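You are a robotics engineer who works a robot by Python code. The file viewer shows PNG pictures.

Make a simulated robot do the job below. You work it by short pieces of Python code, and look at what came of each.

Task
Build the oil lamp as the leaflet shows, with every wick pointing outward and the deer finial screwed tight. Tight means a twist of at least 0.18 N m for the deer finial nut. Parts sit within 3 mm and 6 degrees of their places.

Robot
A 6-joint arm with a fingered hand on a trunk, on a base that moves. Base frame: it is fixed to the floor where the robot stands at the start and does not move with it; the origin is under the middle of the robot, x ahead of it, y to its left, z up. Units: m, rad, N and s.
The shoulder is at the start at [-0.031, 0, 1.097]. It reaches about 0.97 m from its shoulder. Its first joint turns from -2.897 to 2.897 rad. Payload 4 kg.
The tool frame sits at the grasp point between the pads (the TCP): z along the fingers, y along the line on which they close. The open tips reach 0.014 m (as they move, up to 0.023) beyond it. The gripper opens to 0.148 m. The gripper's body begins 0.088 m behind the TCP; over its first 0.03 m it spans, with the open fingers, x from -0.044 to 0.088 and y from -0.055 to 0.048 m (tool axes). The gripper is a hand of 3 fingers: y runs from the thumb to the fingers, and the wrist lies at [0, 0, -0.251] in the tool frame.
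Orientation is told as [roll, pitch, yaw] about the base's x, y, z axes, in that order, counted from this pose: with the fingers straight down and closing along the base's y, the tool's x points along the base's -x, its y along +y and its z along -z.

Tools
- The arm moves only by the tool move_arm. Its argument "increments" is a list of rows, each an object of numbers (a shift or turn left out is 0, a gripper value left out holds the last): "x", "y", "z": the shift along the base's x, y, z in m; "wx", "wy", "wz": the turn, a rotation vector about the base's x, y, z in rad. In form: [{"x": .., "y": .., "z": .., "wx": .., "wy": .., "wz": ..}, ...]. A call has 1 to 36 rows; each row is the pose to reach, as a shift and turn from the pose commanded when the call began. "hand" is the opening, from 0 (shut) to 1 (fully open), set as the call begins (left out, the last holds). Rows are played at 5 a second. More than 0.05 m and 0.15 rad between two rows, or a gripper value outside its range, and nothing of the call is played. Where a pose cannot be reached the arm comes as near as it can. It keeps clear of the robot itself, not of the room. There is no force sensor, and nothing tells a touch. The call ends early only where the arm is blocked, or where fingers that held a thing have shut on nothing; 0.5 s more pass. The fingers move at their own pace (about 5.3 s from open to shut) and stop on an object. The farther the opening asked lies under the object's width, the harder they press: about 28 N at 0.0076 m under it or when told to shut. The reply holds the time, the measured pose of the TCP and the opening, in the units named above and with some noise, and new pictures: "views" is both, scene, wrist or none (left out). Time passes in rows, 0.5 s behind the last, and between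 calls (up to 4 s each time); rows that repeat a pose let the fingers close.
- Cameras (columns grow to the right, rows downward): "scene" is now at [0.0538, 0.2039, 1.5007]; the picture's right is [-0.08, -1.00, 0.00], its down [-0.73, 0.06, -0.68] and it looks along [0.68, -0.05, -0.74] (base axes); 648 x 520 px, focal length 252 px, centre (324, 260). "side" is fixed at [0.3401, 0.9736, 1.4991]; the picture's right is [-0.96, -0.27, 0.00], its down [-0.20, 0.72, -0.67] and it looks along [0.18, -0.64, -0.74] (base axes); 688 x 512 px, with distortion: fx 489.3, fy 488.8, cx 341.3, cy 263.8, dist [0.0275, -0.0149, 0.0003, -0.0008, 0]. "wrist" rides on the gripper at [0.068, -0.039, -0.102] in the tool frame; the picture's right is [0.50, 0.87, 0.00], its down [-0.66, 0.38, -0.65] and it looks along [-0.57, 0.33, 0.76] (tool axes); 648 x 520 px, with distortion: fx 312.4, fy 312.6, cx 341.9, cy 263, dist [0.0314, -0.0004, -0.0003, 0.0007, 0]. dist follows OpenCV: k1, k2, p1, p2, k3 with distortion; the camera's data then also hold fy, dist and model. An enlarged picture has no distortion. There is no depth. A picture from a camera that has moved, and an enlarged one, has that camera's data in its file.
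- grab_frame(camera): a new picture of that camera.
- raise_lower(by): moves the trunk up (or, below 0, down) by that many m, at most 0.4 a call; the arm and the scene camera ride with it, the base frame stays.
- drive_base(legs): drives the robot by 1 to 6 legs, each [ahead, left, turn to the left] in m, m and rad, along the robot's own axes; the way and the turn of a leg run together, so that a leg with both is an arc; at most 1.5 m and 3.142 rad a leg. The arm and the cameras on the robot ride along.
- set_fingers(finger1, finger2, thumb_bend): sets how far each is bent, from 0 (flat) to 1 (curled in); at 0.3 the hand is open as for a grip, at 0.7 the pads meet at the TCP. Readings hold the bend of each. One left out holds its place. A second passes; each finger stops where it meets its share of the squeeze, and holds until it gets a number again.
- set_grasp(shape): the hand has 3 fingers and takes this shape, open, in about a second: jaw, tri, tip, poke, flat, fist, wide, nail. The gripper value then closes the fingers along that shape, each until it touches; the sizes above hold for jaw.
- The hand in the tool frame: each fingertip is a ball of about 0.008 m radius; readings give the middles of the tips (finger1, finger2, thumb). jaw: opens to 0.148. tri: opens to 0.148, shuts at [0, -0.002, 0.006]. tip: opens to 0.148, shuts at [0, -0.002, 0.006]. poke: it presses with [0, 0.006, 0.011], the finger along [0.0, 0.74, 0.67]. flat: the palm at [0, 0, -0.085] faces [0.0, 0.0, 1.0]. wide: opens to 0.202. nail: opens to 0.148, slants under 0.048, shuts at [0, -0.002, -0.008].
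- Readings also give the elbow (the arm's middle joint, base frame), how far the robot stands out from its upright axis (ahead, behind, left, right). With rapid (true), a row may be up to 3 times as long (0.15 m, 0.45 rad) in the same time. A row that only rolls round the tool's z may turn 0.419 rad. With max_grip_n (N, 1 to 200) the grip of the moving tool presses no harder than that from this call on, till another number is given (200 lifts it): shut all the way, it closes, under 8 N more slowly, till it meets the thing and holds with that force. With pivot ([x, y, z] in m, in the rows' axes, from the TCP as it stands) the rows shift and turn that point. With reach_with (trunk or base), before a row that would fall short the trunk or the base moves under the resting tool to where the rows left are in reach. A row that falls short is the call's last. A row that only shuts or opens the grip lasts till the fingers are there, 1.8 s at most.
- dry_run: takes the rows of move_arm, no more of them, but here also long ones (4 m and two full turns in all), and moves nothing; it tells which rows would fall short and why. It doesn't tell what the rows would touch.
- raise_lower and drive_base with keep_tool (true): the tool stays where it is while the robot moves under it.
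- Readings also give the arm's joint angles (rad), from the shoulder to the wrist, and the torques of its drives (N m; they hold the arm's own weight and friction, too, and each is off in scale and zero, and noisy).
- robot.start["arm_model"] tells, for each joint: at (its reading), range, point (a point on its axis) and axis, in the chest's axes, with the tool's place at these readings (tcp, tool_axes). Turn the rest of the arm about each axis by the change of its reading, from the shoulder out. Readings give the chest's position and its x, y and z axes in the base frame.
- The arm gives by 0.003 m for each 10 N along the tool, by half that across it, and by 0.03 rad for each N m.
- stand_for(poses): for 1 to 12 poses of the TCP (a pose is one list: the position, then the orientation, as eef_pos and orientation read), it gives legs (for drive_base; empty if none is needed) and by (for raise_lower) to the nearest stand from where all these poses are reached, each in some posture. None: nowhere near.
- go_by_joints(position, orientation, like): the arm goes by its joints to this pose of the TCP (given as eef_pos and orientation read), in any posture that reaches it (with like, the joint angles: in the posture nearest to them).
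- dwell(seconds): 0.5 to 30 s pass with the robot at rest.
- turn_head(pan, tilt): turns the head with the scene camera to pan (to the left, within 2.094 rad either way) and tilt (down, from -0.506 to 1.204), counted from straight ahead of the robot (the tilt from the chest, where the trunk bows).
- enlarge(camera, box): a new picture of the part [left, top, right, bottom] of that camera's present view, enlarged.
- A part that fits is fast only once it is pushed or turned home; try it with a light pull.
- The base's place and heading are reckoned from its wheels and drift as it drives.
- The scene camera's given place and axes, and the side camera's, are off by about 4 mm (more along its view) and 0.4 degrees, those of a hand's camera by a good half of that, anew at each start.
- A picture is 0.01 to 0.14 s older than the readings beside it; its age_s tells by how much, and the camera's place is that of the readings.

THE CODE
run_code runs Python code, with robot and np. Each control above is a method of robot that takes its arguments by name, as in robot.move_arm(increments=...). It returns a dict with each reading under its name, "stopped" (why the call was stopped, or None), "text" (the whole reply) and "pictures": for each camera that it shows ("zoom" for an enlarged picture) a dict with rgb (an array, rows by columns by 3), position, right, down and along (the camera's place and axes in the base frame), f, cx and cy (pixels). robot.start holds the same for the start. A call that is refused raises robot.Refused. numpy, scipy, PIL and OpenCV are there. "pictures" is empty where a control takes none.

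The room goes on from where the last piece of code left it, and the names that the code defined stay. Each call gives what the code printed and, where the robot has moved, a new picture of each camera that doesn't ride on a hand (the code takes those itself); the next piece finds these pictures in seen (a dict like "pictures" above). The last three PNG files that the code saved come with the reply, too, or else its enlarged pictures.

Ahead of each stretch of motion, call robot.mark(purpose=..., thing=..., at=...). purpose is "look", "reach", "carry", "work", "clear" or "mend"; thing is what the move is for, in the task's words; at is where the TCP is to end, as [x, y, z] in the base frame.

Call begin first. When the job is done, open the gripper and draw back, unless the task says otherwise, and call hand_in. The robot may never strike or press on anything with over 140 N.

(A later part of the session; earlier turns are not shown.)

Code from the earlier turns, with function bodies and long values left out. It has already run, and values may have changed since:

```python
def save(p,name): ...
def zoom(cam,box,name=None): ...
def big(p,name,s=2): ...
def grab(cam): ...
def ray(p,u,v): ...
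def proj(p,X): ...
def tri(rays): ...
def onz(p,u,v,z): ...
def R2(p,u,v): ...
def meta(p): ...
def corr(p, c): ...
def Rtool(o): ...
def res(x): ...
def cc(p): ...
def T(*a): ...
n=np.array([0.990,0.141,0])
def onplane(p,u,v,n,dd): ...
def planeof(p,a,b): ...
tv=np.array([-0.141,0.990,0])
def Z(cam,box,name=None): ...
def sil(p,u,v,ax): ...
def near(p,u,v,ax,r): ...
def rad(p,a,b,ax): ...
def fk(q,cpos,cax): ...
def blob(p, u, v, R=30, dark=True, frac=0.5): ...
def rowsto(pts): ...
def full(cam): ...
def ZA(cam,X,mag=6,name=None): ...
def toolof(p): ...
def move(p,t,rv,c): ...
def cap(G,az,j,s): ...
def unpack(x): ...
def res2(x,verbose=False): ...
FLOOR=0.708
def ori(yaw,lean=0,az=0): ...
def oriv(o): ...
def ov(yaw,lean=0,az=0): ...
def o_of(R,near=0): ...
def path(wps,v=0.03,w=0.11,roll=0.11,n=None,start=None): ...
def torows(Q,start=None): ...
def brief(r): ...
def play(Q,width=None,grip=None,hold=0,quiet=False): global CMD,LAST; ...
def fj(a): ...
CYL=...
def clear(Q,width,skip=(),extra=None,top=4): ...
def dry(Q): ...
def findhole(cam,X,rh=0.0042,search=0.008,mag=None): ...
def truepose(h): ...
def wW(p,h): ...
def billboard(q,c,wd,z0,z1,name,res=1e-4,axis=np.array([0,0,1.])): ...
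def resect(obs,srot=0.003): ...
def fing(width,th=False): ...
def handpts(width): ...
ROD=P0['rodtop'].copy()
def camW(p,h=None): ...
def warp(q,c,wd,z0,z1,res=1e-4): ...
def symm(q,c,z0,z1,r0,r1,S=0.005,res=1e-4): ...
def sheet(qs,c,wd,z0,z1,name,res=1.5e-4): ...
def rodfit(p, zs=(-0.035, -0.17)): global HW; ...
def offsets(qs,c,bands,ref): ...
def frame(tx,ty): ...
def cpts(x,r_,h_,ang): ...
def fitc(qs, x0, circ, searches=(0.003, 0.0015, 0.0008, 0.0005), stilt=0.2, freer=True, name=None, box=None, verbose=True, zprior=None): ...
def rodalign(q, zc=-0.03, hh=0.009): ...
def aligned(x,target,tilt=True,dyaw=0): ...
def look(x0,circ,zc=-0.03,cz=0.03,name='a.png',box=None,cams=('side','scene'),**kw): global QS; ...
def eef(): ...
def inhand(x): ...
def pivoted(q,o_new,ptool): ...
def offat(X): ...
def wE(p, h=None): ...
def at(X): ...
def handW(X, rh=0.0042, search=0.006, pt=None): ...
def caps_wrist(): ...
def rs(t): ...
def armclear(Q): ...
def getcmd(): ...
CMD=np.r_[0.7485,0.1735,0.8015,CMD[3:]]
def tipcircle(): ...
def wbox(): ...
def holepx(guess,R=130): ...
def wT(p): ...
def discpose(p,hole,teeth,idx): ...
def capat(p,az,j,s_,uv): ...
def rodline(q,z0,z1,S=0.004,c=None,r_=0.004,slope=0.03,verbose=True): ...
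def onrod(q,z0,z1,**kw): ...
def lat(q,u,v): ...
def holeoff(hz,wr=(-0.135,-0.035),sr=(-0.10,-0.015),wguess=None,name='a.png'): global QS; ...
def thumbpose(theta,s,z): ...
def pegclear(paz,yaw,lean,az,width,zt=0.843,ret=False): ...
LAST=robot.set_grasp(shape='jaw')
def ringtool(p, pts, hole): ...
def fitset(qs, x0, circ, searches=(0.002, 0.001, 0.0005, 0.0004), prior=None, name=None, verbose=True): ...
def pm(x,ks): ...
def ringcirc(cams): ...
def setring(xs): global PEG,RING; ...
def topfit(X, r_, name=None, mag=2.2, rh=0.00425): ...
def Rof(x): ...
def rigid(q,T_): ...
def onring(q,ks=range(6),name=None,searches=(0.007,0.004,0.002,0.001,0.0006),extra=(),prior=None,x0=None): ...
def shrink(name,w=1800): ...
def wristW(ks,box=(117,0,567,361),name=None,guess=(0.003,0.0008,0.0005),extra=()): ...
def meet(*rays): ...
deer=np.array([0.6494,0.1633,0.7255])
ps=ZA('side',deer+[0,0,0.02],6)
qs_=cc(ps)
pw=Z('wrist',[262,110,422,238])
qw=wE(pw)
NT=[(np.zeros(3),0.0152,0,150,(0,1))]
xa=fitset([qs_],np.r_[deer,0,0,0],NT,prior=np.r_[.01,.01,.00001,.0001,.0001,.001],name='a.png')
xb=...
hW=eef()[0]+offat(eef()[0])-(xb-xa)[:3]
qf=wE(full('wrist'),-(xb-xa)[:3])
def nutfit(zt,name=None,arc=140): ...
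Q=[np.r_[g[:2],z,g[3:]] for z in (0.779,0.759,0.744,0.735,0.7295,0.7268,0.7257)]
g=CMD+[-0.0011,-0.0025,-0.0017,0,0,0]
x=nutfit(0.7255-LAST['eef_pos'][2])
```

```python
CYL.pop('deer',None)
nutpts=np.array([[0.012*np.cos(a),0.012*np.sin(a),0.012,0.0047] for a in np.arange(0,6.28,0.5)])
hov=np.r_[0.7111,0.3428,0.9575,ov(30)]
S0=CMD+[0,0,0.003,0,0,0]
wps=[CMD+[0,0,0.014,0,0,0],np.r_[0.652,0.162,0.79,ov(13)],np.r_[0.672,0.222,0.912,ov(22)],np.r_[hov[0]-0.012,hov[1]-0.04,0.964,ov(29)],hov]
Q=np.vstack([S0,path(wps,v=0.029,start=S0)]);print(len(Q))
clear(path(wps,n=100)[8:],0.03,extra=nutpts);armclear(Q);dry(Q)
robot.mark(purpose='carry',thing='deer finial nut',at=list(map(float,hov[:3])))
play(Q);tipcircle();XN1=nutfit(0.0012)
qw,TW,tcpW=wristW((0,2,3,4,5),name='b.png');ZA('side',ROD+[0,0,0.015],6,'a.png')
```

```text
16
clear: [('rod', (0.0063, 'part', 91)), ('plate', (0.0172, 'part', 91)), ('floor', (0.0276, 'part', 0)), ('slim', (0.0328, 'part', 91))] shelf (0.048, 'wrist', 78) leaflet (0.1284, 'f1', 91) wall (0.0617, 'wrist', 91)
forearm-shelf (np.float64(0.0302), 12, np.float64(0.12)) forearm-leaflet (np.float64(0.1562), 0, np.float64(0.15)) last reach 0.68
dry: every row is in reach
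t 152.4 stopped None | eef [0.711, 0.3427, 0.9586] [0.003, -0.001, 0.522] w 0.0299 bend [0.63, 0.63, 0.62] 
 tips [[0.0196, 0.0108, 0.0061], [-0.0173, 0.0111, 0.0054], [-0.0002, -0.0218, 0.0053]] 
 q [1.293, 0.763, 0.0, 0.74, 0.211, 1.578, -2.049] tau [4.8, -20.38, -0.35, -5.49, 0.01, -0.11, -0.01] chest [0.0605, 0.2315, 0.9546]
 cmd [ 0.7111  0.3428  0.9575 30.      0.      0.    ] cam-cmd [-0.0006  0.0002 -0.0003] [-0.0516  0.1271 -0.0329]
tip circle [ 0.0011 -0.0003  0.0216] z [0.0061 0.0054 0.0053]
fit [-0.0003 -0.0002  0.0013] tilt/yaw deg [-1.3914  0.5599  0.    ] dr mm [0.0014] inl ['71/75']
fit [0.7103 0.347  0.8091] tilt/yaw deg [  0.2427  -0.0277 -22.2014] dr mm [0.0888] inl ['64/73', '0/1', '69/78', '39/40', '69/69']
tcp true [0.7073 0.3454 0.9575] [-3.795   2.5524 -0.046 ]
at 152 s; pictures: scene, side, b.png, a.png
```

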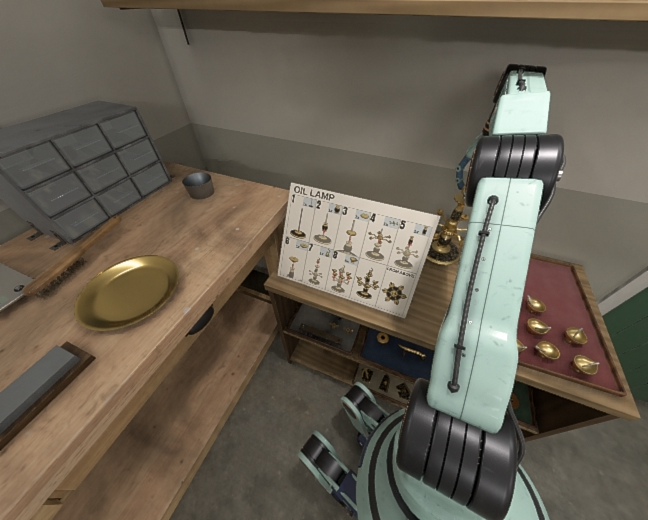

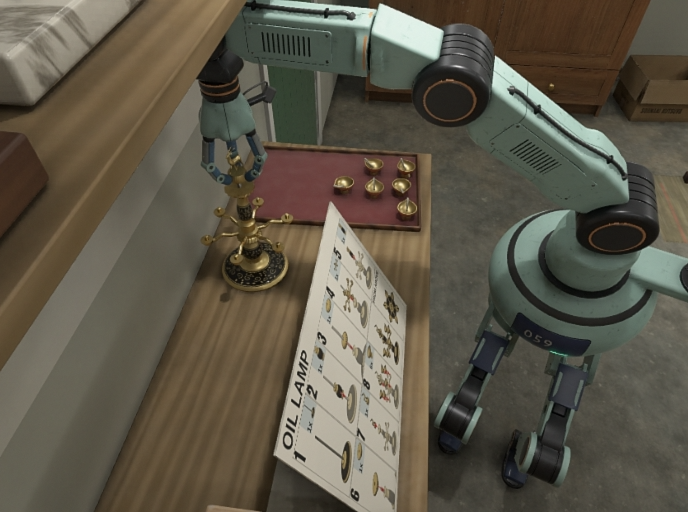

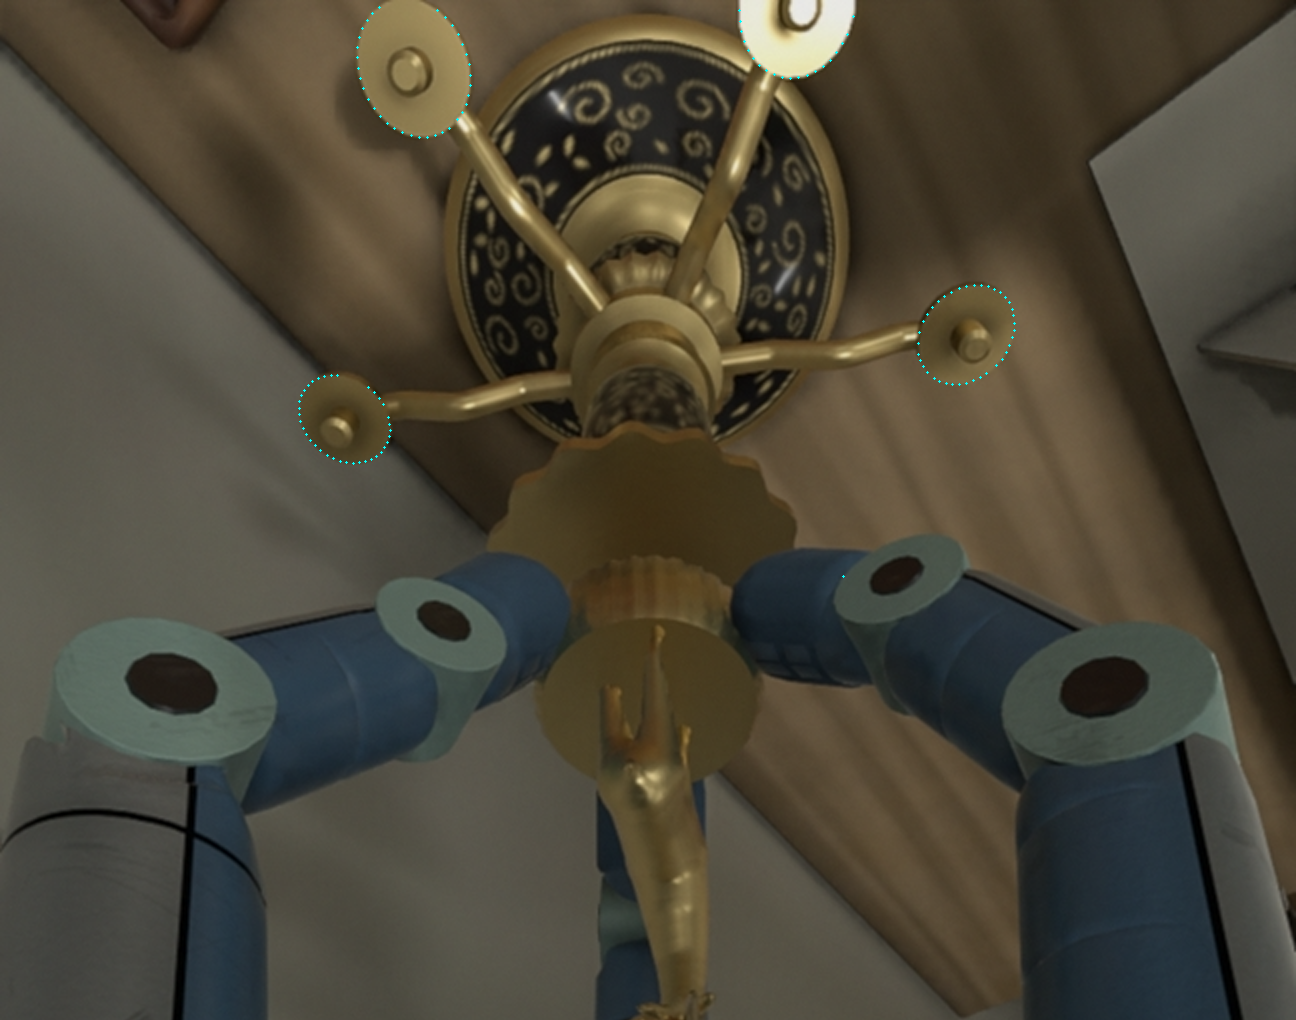

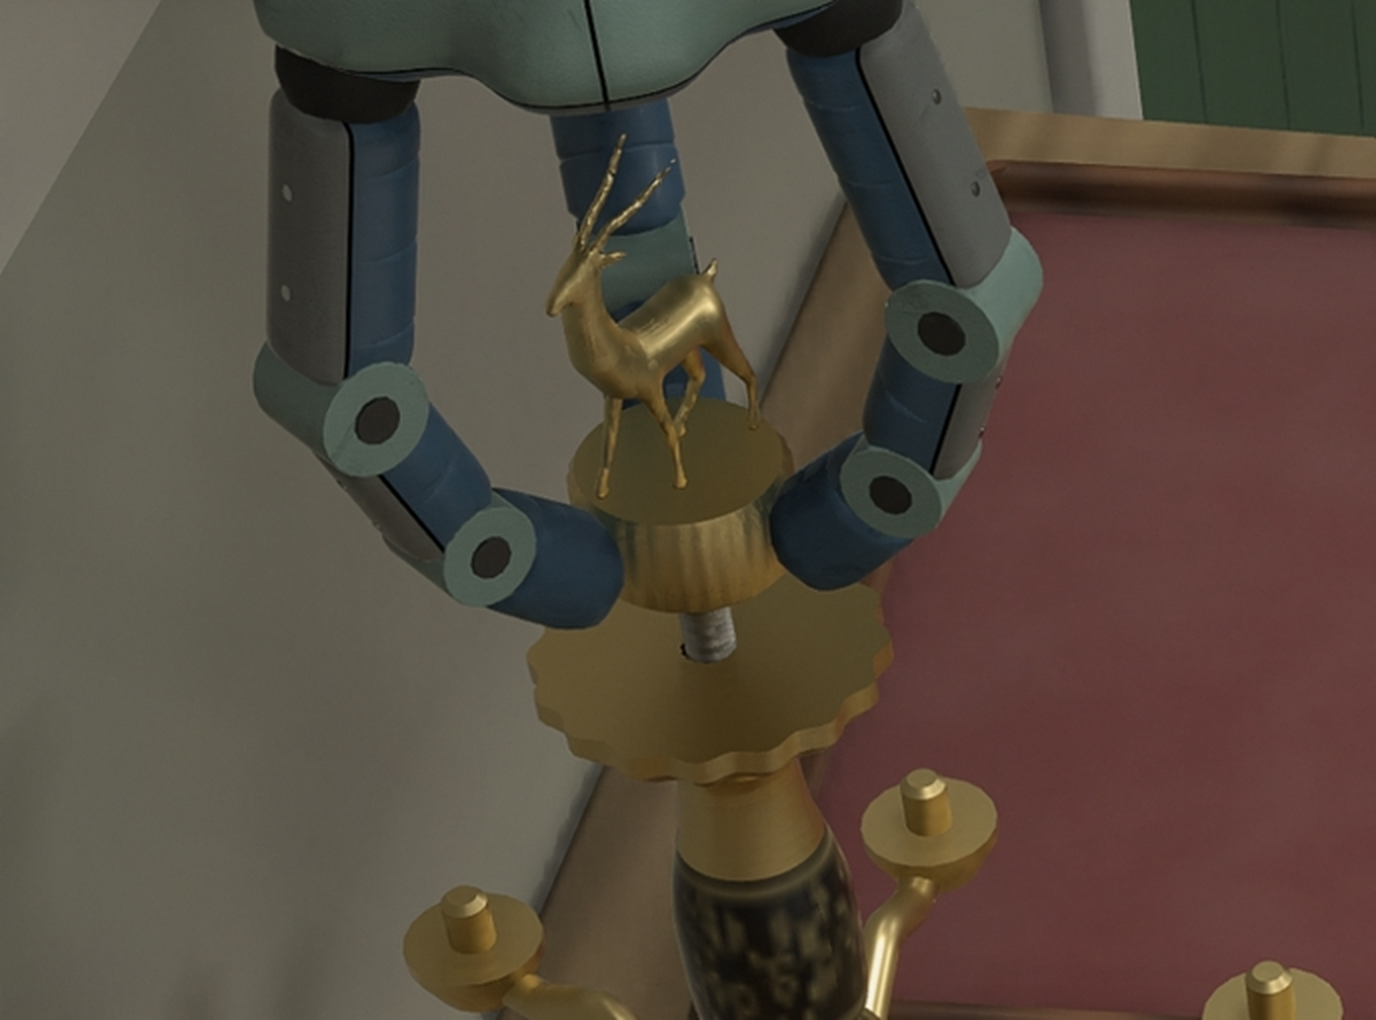

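```python
qs_=onrod(cc(ZA('side',ROD+[0,0,0.015],6)),-0.011,-0.006,S=0.0006,slope=0)
NT=[(np.zeros(3),0.01545,0,178,(0,1))]
xn=fitset([qs_,qw],np.r_[ROD[:2],0.9588,0,0,0],NT,prior=np.r_[.01,.01,.01,.03,.03,.001],name='a.png');shrink('a.png');print((xn[:3]-ROD)*1e3)
xn2=fitset([qs_],np.r_[xn[:3],0,0,0],NT,prior=np.r_[.01,.01,.00001,.03,.03,.001]);print((xn2[:3]-ROD)*1e3)
pf=full('wrist');big(pf,'b.png');psd=Z('side',[0,100,260,294],'c.png')
```

```text
side rod line score 1.31 off -0.20 mm slope 0.0000
fit [0.7073 0.3452 0.9585] tilt/yaw deg [-1.239 -0.422  0.   ] dr mm [0.0687] inl ['73/89', '69/83']
[-0.277  -0.9949 23.6426]
fit [0.7075 0.3452 0.9585] tilt/yaw deg [-1.4928 -0.276   0.    ] dr mm [0.0081] inl ['86/94']
[-0.1308 -0.9632 23.6426]
at 152 s; pictures: a.png, b.png, c.png
```

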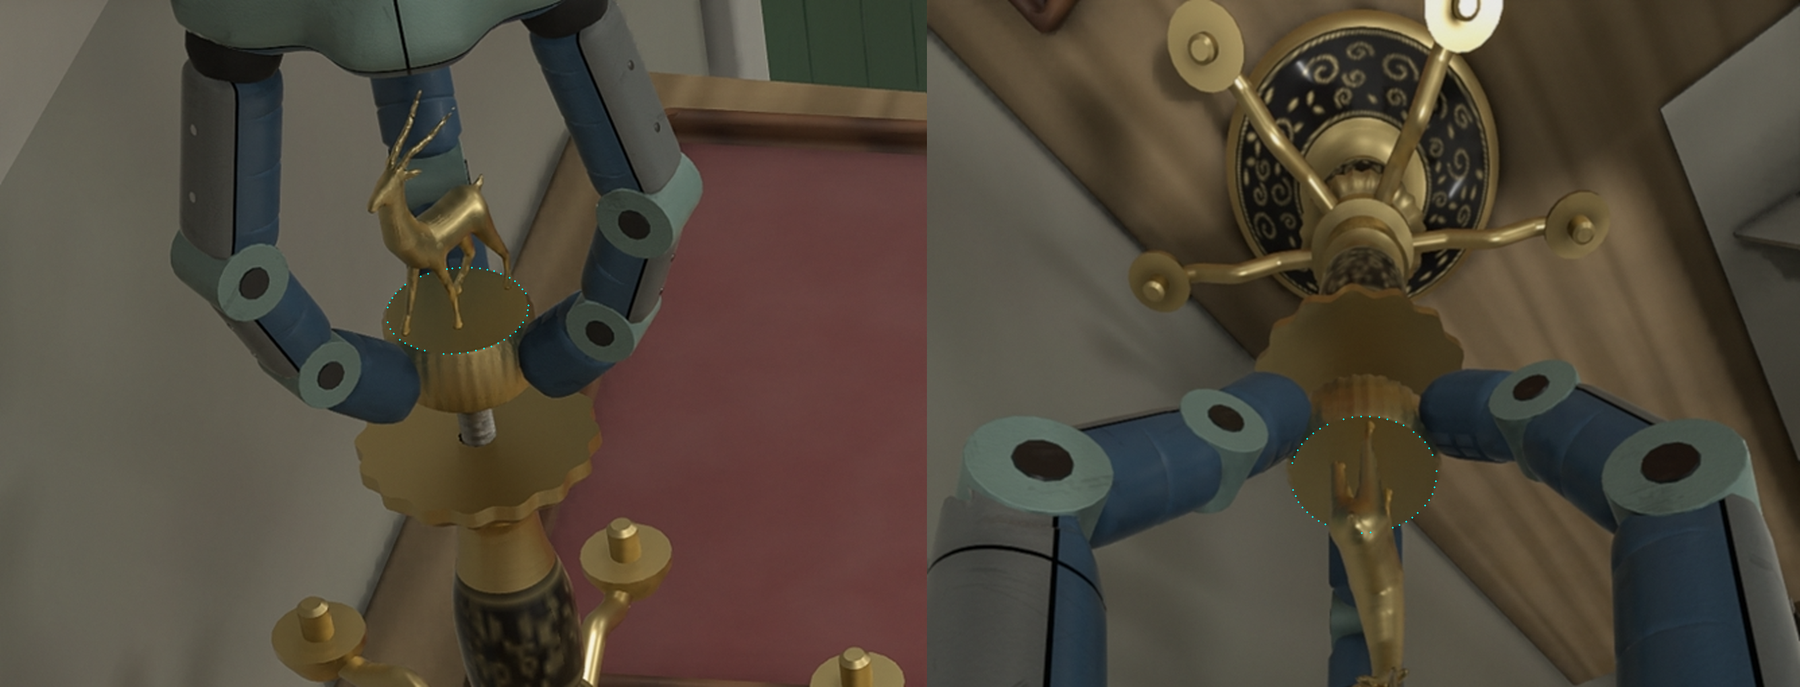

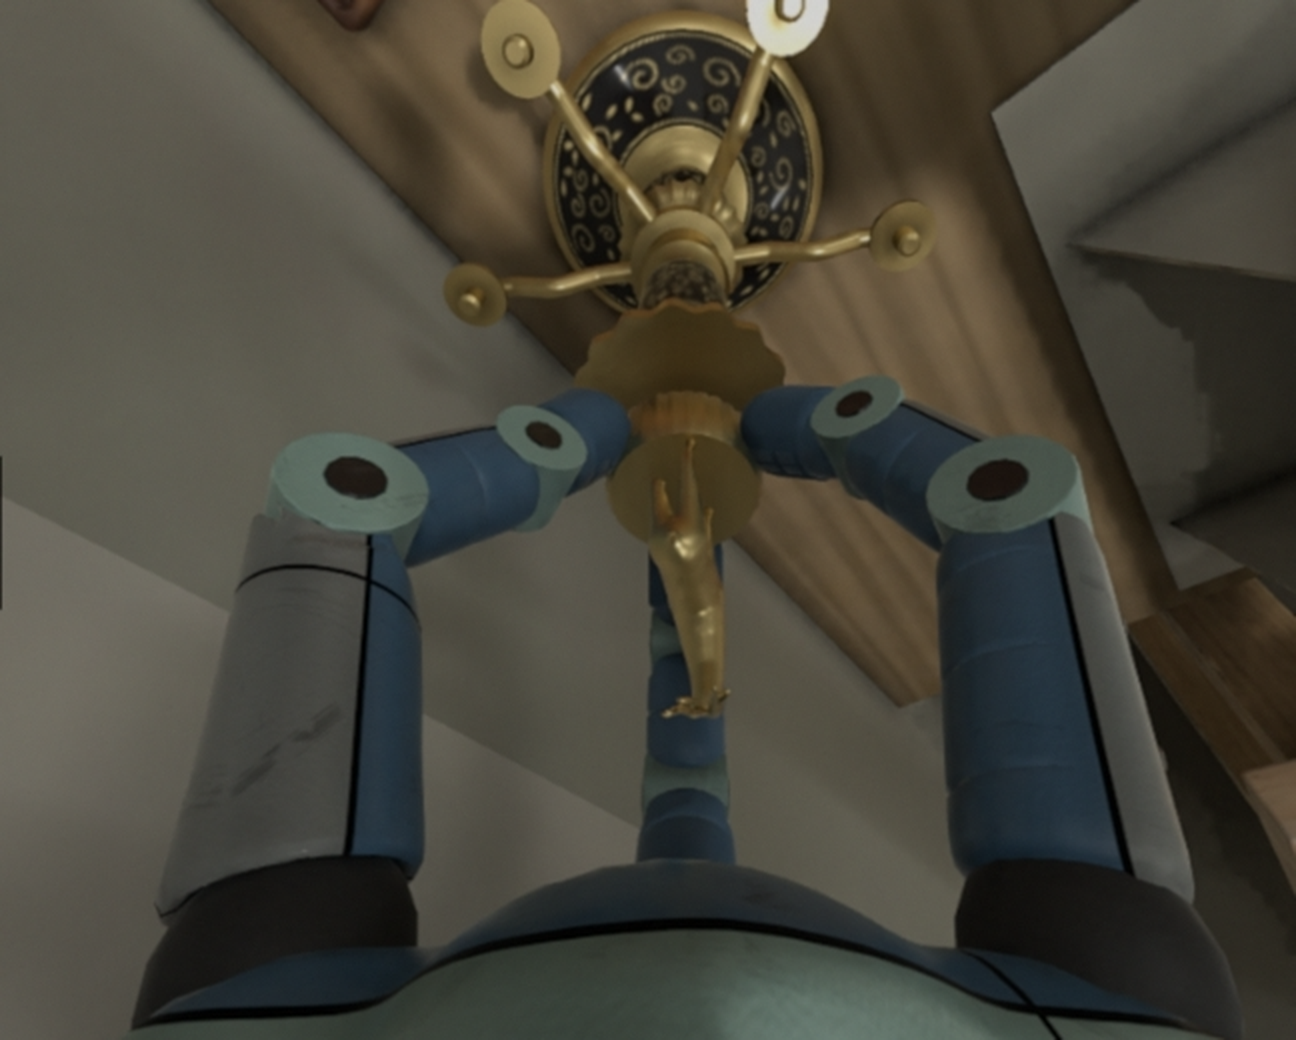

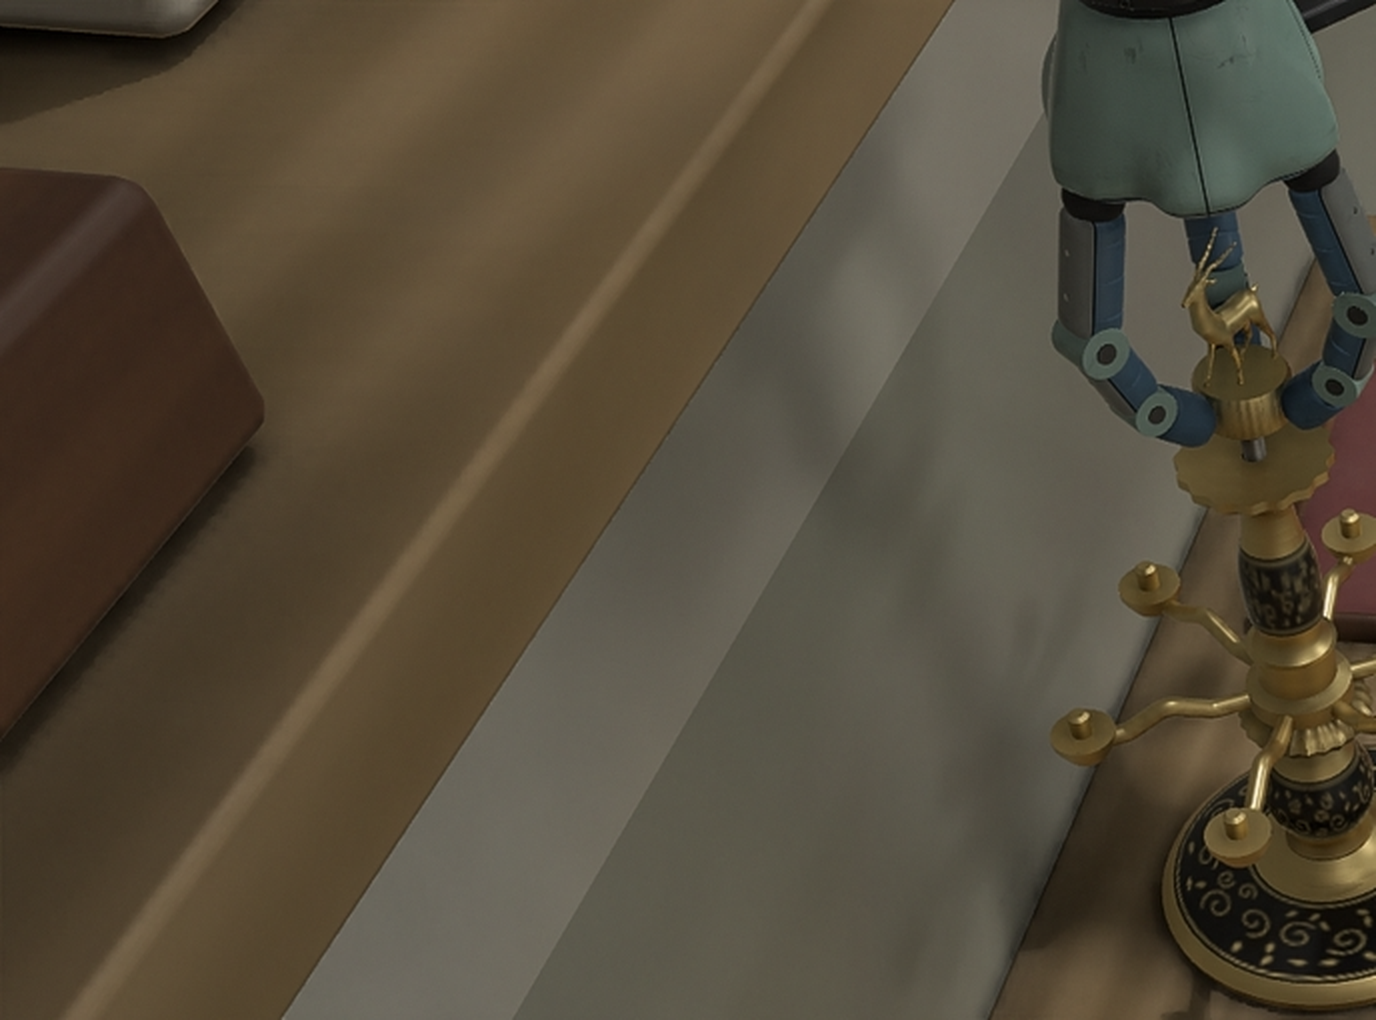

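```python
qd=cc(psd);qf=rigid(wE(pf),TW)
print('table back edge a,t',[(round(onz(qd,u/2,v/2,0.701)@n,4),round(onz(qd,u/2,v/2,0.701)@tv,3)) for u,v in ((989,1020),(1199,517))],[(round(onz(qf,u/2,v/2,0.701)@n,4),round(onz(qf,u/2,v/2,0.701)@tv,3)) for u,v in ((205,0),(570,372),(901,706))])
for a_ in (0.86,0.87,0.88,0.89):
    zs=[]
    for q,(u,v) in ((qd,(513,1020)),(qd,(1043,120)),(qf,(2,496)),(qf,(228,610)),(qf,(638,826))):
        o,d=R2(q,u,v);zs.append(round((o+d*(a_-o@n)/(d@n))[2],4))
    print(a_,zs)
print('rod a',ROD@n)
Qs=np.array([np.r_[ROD[:2],0.95,y,0,0] for y in np.linspace(75,-245,33)]);clear(Qs,0.04,skip=('rod',))
r=robot.dry_run(increments=torows([CMD+[0,0,-0.008,-y,0,0] for y in np.linspace(23,276,12)]));print(r['text'][:600]);print(LAST["joints allow a turn about the tool's z of"])
```

```text
table back edge a,t [(np.float64(0.8669), np.float64(0.333)), (np.float64(0.8699), np.float64(0.03))] [(np.float64(0.8689), np.float64(0.06)), (np.float64(0.8679), np.float64(0.28)), (np.float64(0.8648), np.float64(0.751))]
0.86 [np.float64(0.9653), np.float64(0.9644), np.float64(0.9571), np.float64(0.9569), np.float64(0.9568)]
0.87 [np.float64(0.9515), np.float64(0.9506), np.float64(0.9506), np.float64(0.9504), np.float64(0.9502)]
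0.88 [np.float64(0.9377), np.float64(0.9368), np.float64(0.9441), np.float64(0.9438), np.float64(0.9437)]
0.89 [np.float64(0.9239), np.float64(0.923), np.float64(0.9376), np.float64(0.9373), np.float64(0.9372)]
rod a 0.7493355499164261
clear: [('wall', (0.01, 'cam', 28)), ('plate', (0.0124, 'f1', 0)), ('slim', (0.0303, 'f1', 0)), ('shelf', (0.062, 'wrist', 32))] shelf (0.062, 'wrist', 32) leaflet (0.112, 'cam', 12) wall (0.01, 'cam', 28)
every row is in reach
fingertips at the last pose, as now bent (base frame): [[0.709, 0.32, 0.943], [0.694, 0.354, 0.944], [0.731, 0.351, 0.944]]
[5.061, -0.873]
at 152 s; pictures: scene, side
```

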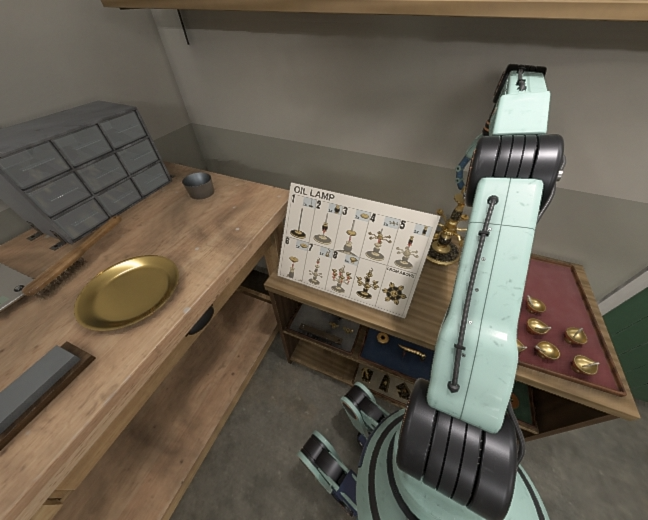

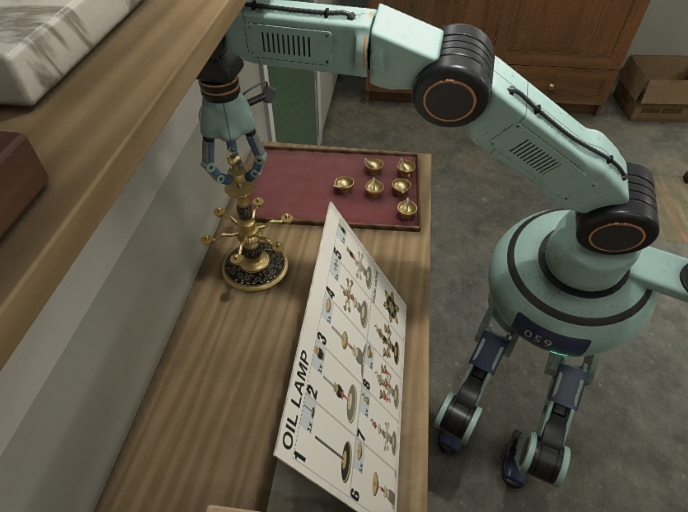

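```python
q1=CMD+[0.0,0.0009,-0.004,0,0,0];q2=q1+[0,0,-0.0052,0,0,0]
robot.mark(purpose='carry',thing='deer finial nut',at=list(map(float,q2[:3])))
play(path([q1,q2],n=4));tipcircle();XN2=nutfit(0.0013)
def nutside(z0,name='a.png',fixxy=True):
    q=cc(ZA('side',ROD+[0,0,0.015],6))
    x=fitset([q],np.r_[ROD[:2],z0,0,0,0],NT,searches=(0.002,0.0015,0.001,0.0005),prior=np.r_[1e-5,1e-5,.01,.03,.03,.001] if fixxy else np.r_[.01,.01,1e-5,.03,.03,.001],name=name);print('nut top rel mm',(x[:3]-ROD)*1e3);return x
qw,TW,tcpW=wristW((0,3,4,5));qs_=cc(ZA('side',ROD+[0,0,0.015],6))
xn=fitset([qs_,qw],np.r_[ROD[:2],tcpW[2]+XN2[2],0,0,0],NT,prior=np.r_[.01,.01,.01,.03,.03,.001],name='a.png');shrink('a.png');print((xn[:3]-ROD)*1e3)
```

```text
t 153.6 stopped None | eef [0.7095, 0.3442, 0.9481] [0.003, -0.003, 0.522] w 0.0299 bend [0.63, 0.63, 0.62] 
 tips [[0.0196, 0.0108, 0.0061], [-0.0173, 0.0111, 0.0054], [-0.0002, -0.0218, 0.0053]] 
 q [1.29, 0.757, 0.0, 0.778, 0.213, 1.545, -2.053] tau [4.03, -20.46, -0.37, -5.75, -0.03, -0.09, 0.0] chest [0.0607, 0.2315, 0.9546]
 cmd [ 0.7111  0.3437  0.9483 30.      0.      0.    ] cam-cmd [-0.0007 -0.0003 -0.0006] [-0.1218  0.0857 -0.0374]
tip circle [ 0.0011 -0.0003  0.0216] z [0.0061 0.0054 0.0053]
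fit [-0.0003 -0.0002  0.0013] tilt/yaw deg [-1.3548  0.5548 -0.    ] dr mm [0.001] inl ['72/75']
fit [0.7087 0.3478 0.8087] tilt/yaw deg [  0.1935  -0.1707 -22.2038] dr mm [0.1047] inl ['65/70', '63/78', '39/40', '67/67']
tcp true [0.7075 0.3464 0.9474] [-3.556   2.7033 -0.8782]
fit [0.7075 0.3461 0.9487] tilt/yaw deg [-0.7589 -0.2799  0.    ] dr mm [0.0519] inl ['46/82', '67/84']
[-0.1368 -0.1198 13.8336]
at 154 s; pictures: scene, side, a.png
```

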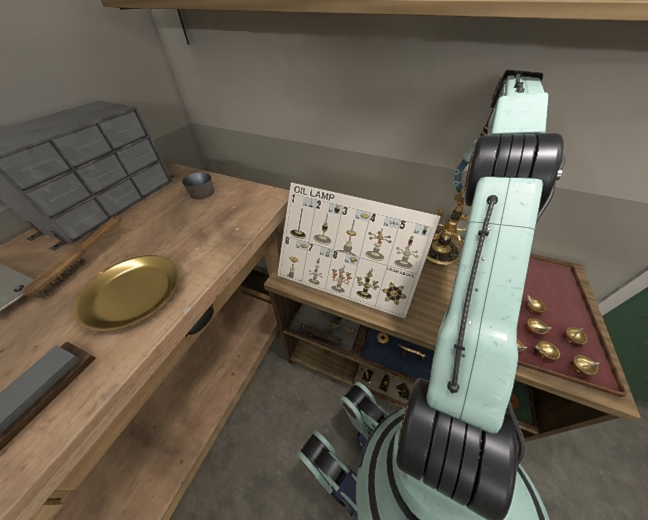

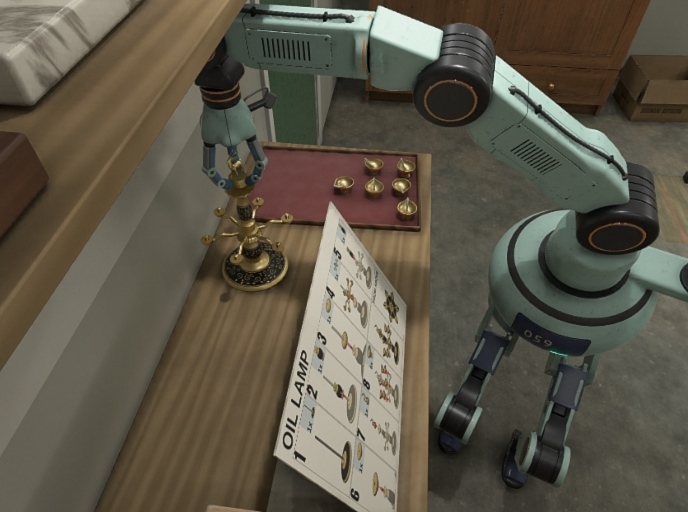

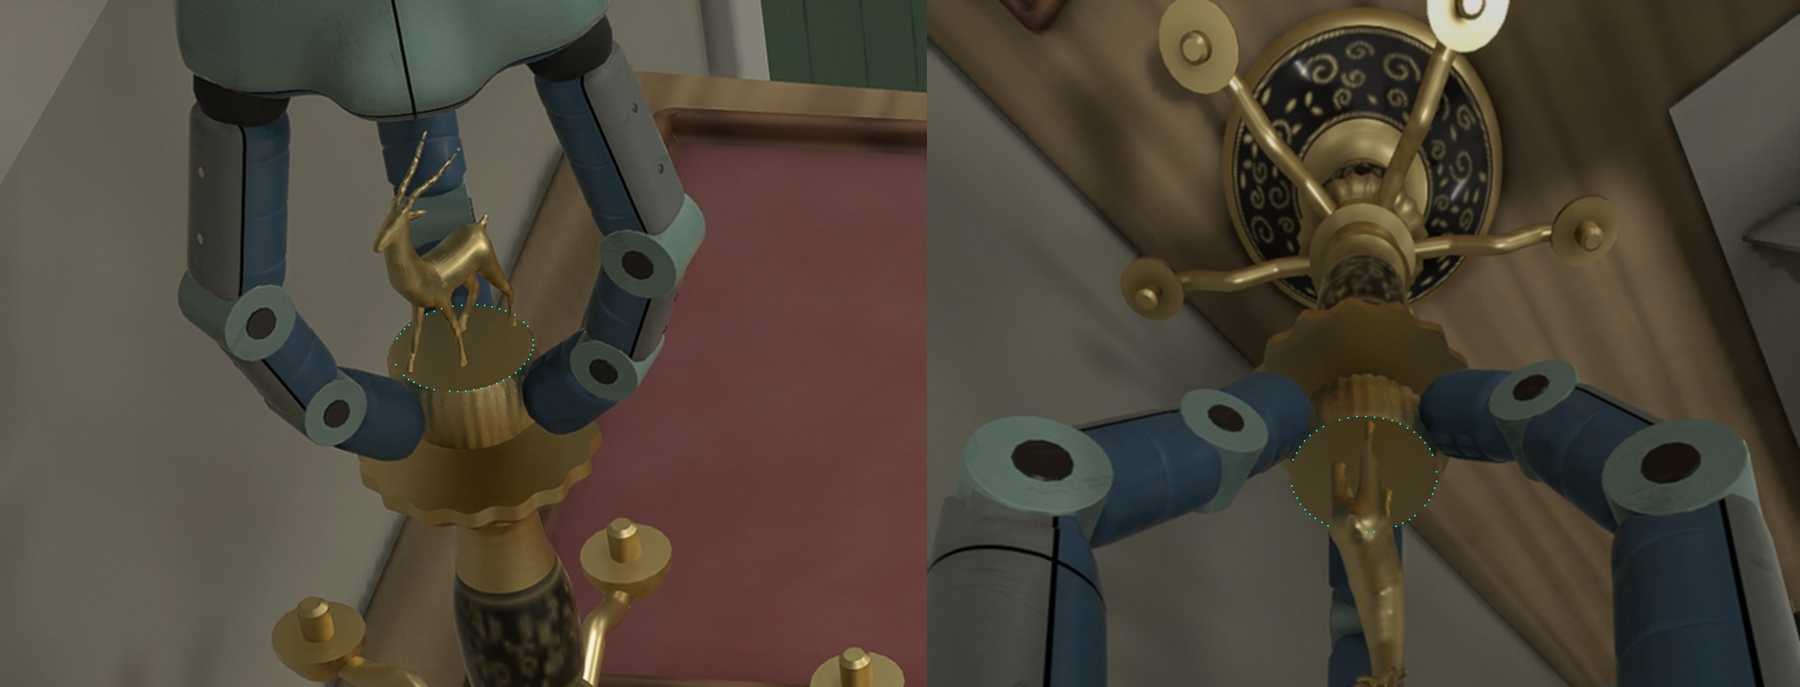

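```python
def state(ks=(0,3,4,5),name=None,z0=0.0013):
    x=nutfit(z0);qw,TW,tcpW=wristW(ks,name=name);print('  -> nut top z %.4f  gap to plate %.1f mm, tau'%(tcpW[2]+x[2],(tcpW[2]+x[2]-0.0175-0.9234)*1e3),LAST['joint torques']);return tcpW,x
play(path([CMD+[0,0,-0.003,0,0,0]],n=2));tcpW,x=state()
```

```text
t 154.3 stopped None | eef [0.7114, 0.3435, 0.9453] [0.003, -0.003, 0.522] w 0.0299 bend [0.63, 0.63, 0.62] 
 tips [[0.0196, 0.0108, 0.0061], [-0.0173, 0.0111, 0.0054], [-0.0002, -0.0218, 0.0053]] 
 q [1.29, 0.757, 0.0, 0.784, 0.213, 1.538, -2.054] tau [4.37, -20.27, -0.31, -5.71, -0.07, -0.19, 0.06] chest [0.0605, 0.2316, 0.9546]
 cmd [ 0.7111  0.3437  0.9453 30.      0.      0.    ] cam-cmd [ 0.0008 -0.     -0.001 ] [-0.0854  0.0064 -0.0912]
fit [-0.0004 -0.0002  0.0013] tilt/yaw deg [-1.2652  0.4991  0.    ] dr mm [0.0015] inl ['70/75']
fit [0.7104 0.3473 0.808 ] tilt/yaw deg [  0.2052  -0.0406 -22.2013] dr mm [0.0927] inl ['59/70', '64/79', '34/40', '67/68']
tcp true [0.7077 0.3459 0.9453] [-3.3814  2.202  -0.0111]
  -> nut top z 0.9466  gap to plate 5.7 mm, tau [4.37, -20.27, -0.31, -5.71, -0.07, -0.19, 0.06]
at 154 s; pictures: scene, side, 715_zoom.png, 716_zoom.png
```

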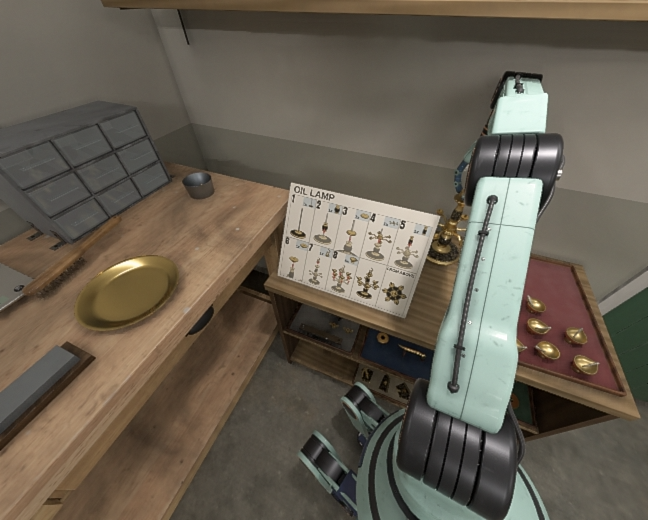

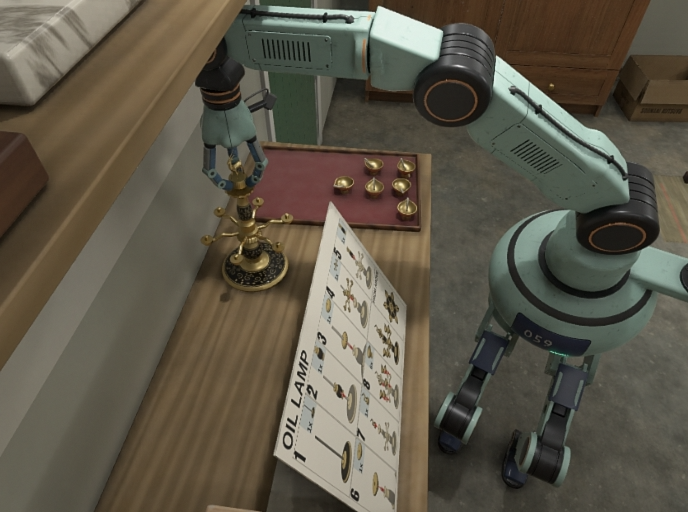

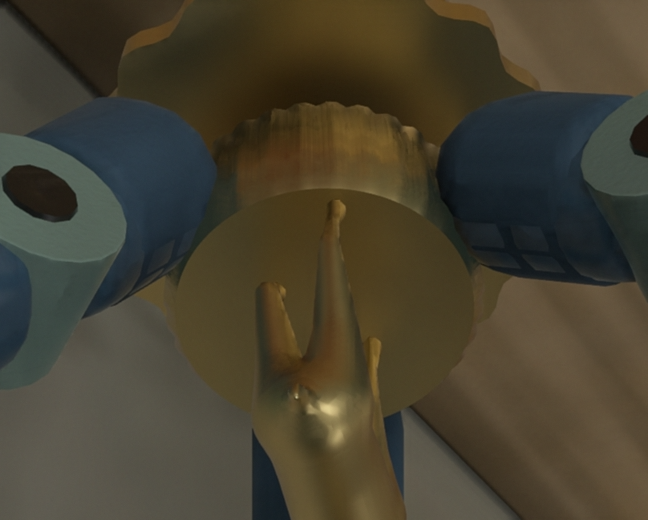

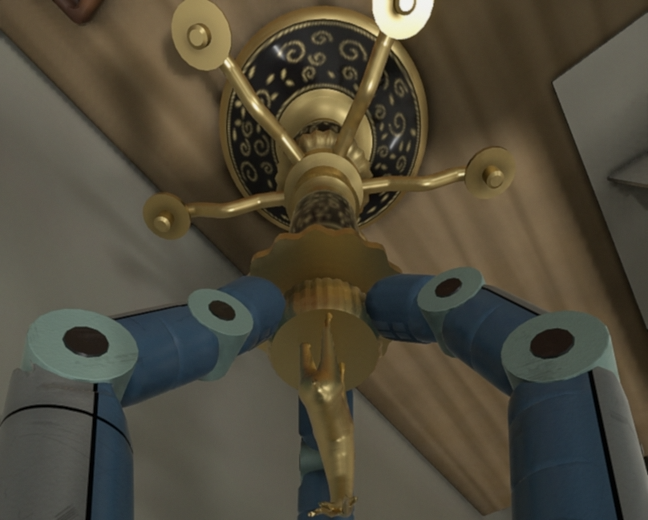

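```python
play(path([CMD+[0,0.0002,-0.0025,0,0,0]],n=2));tcpW,x=state();nutside(tcpW[2]+x[2])
```

```text
t 154.9 stopped None | eef [0.711, 0.3436, 0.9442] [0.003, -0.003, 0.522] w 0.0299 bend [0.63, 0.63, 0.62] 
 tips [[0.019, 0.0106, 0.0046], [-0.0173, 0.0111, 0.0054], [-0.0002, -0.0218, 0.0053]] 
 q [1.29, 0.757, 0.0, 0.791, 0.213, 1.532, -2.054] tau [4.21, -18.24, -0.32, -4.83, -0.28, -0.21, 0.02] chest [0.0603, 0.2316, 0.9547]
 cmd [ 0.7111  0.3439  0.9428 30.      0.      0.    ] cam-cmd [ 0.0002 -0.0013  0.    ] [ 0.0173 -0.0477 -0.0797]
fit [-0.0001 -0.0002  0.0016] tilt/yaw deg [ 0.2142 -0.1621  0.    ] dr mm [0.002] inl ['72/78']
fit [0.7103 0.3475 0.8085] tilt/yaw deg [  0.2002  -0.0874 -22.1988] dr mm [0.0955] inl ['63/70', '72/78', '39/40', '68/69']
tcp true [0.7075 0.3459 0.9437] [-3.5999  2.0334  0.9127]
  -> nut top z 0.9454  gap to plate 4.5 mm, tau [4.21, -18.24, -0.32, -4.83, -0.28, -0.21, 0.02]
fit [0.7076 0.3462 0.9456] tilt/yaw deg [ 0.3555 -0.1052  0.    ] dr mm [0.029] inl ['75/89']
nut top rel mm [ 0.0103  0.006  10.6803]
at 155 s; pictures: scene, side, a.png
```

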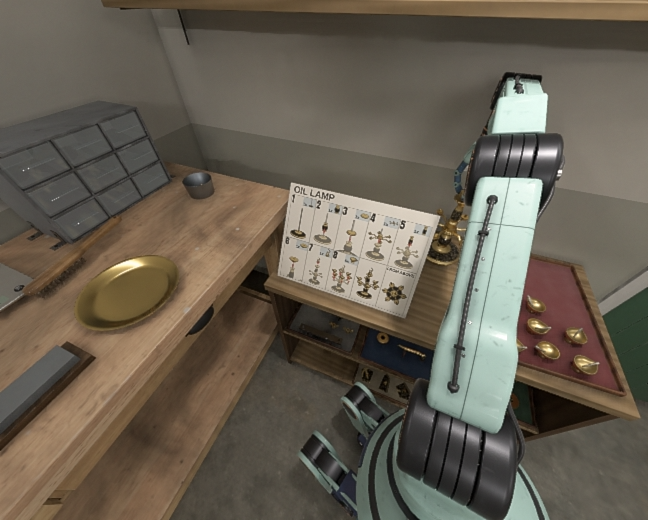

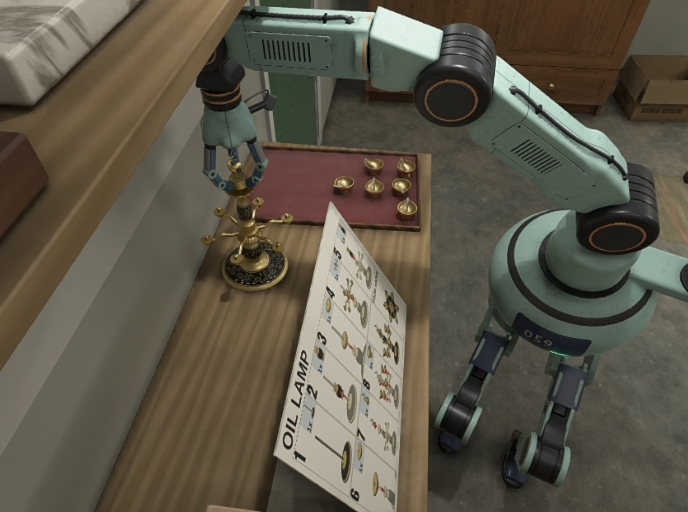

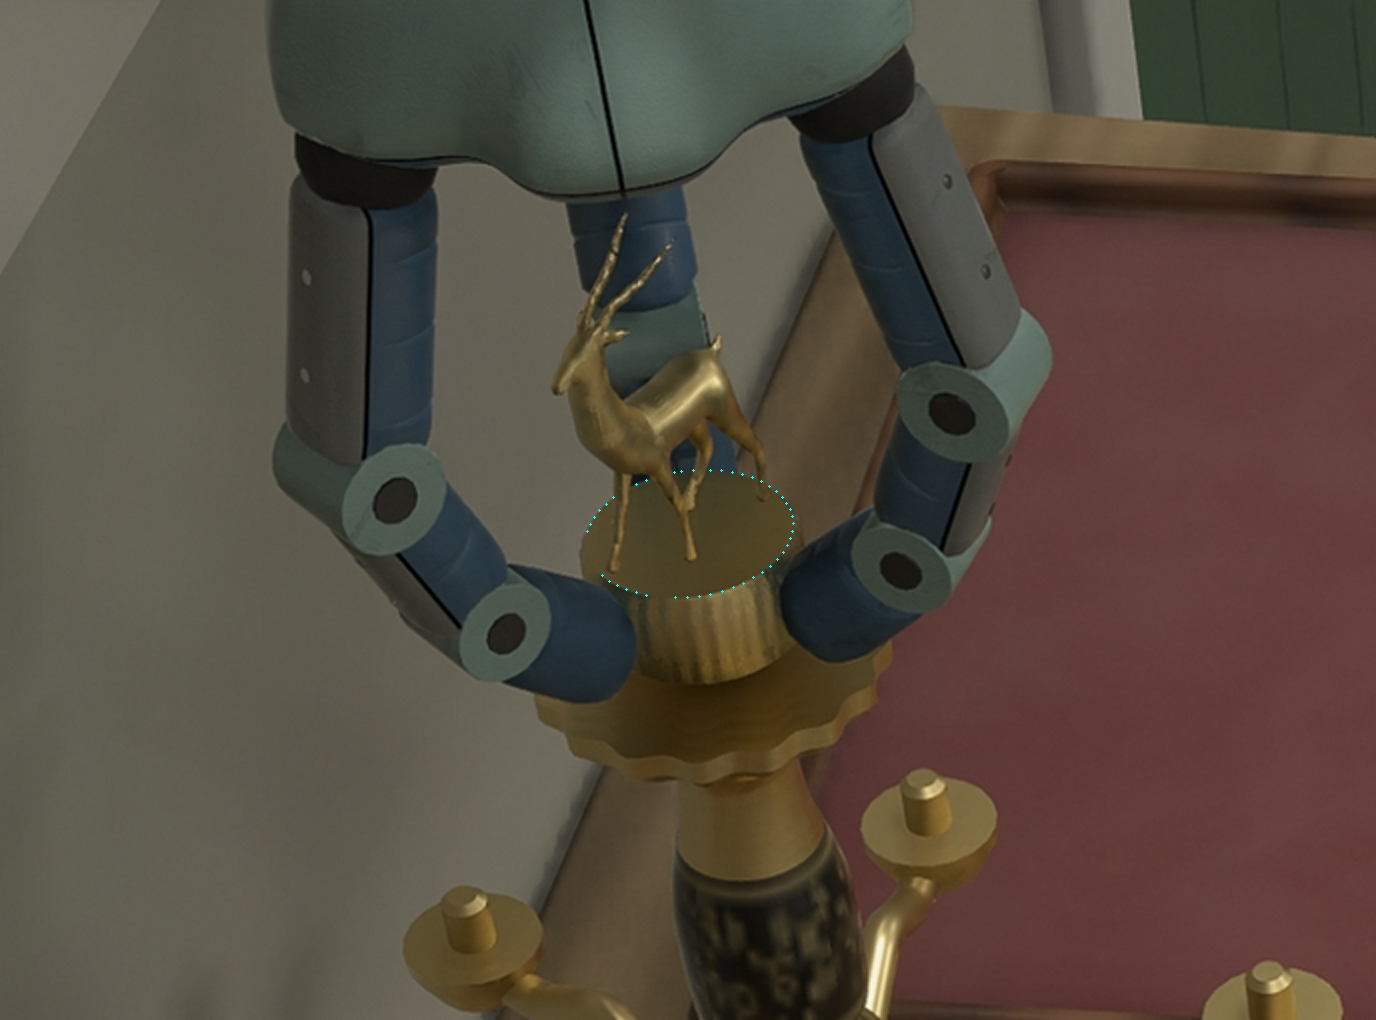

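```python
def rollto(yaw,step=0.38,width=None,grip=None,lead=0,quiet=False):
    d=abs(np.radians(yaw-CMD[3]));N=max(2,int(np.ceil(d/step+1.0)))
    while True:
        k=np.arange(N)+0.5;sp=np.minimum(1,np.minimum(k,N-k)/1.2);u=np.cumsum(sp)/sp.sum()
        if sp.max()/sp.sum()*d<=step: break
        N+=1
    Q=[CMD.copy()]*lead+[np.r_[CMD[:3],CMD[3]+(yaw-CMD[3])*x,CMD[4:]] for x in u]
    return play(Q,width=width,grip=grip,quiet=quiet)
def ringside():
    x=fitset([cc(ZA('side',ROD+[0,0,-0.11],5))],RING,ringcirc({k:(0,) for k in range(6)}),searches=(0.004,0.003,0.002,0.001,0.0005));return x
robot.mark(purpose='work',thing='deer finial nut',at=list(map(float,CMD[:3])))
rollto(-90,step=0.3);x=nutfit(0.0016);nutside(0.945);ringside()
```

```text
t 157.1 stopped None | eef [0.7112, 0.3434, 0.9438] [0.001, 0.003, -1.575] w 0.0299 bend [0.63, 0.63, 0.62] 
 tips [[0.019, 0.0106, 0.0046], [-0.0173, 0.0111, 0.0054], [-0.0002, -0.0218, 0.0053]] 
 q [1.29, 0.752, 0.0, 0.801, 0.213, 1.524, 0.042] tau [4.29, -17.54, -0.1, -4.5, -0.12, 0.15, 0.06] chest [0.0604, 0.2316, 0.9546]
 cmd [  0.7111   0.3439   0.9428 -90.       0.       0.    ] cam-cmd [-0.0003 -0.0006  0.0003] [-0.2313 -0.2544 -0.2136]
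fit [-0.0005 -0.0002  0.0018] tilt/yaw deg [0.0088 0.0565 0.    ] dr mm [0.0024] inl ['69/75']
fit [0.7076 0.3462 0.9451] tilt/yaw deg [ 0.5236 -0.7921  0.    ] dr mm [0.1941] inl ['64/80']
nut top rel mm [ 0.0065  0.0038 10.2392]
fit [0.7078 0.3462 0.8079] tilt/yaw deg [  0.1085   0.0561 -22.2676] dr mm [0.0966] inl ['68/71', '65/72', '78/80', '70/75', '74/76', '74/77']
at 157 s; pictures: scene, side, a.png
```

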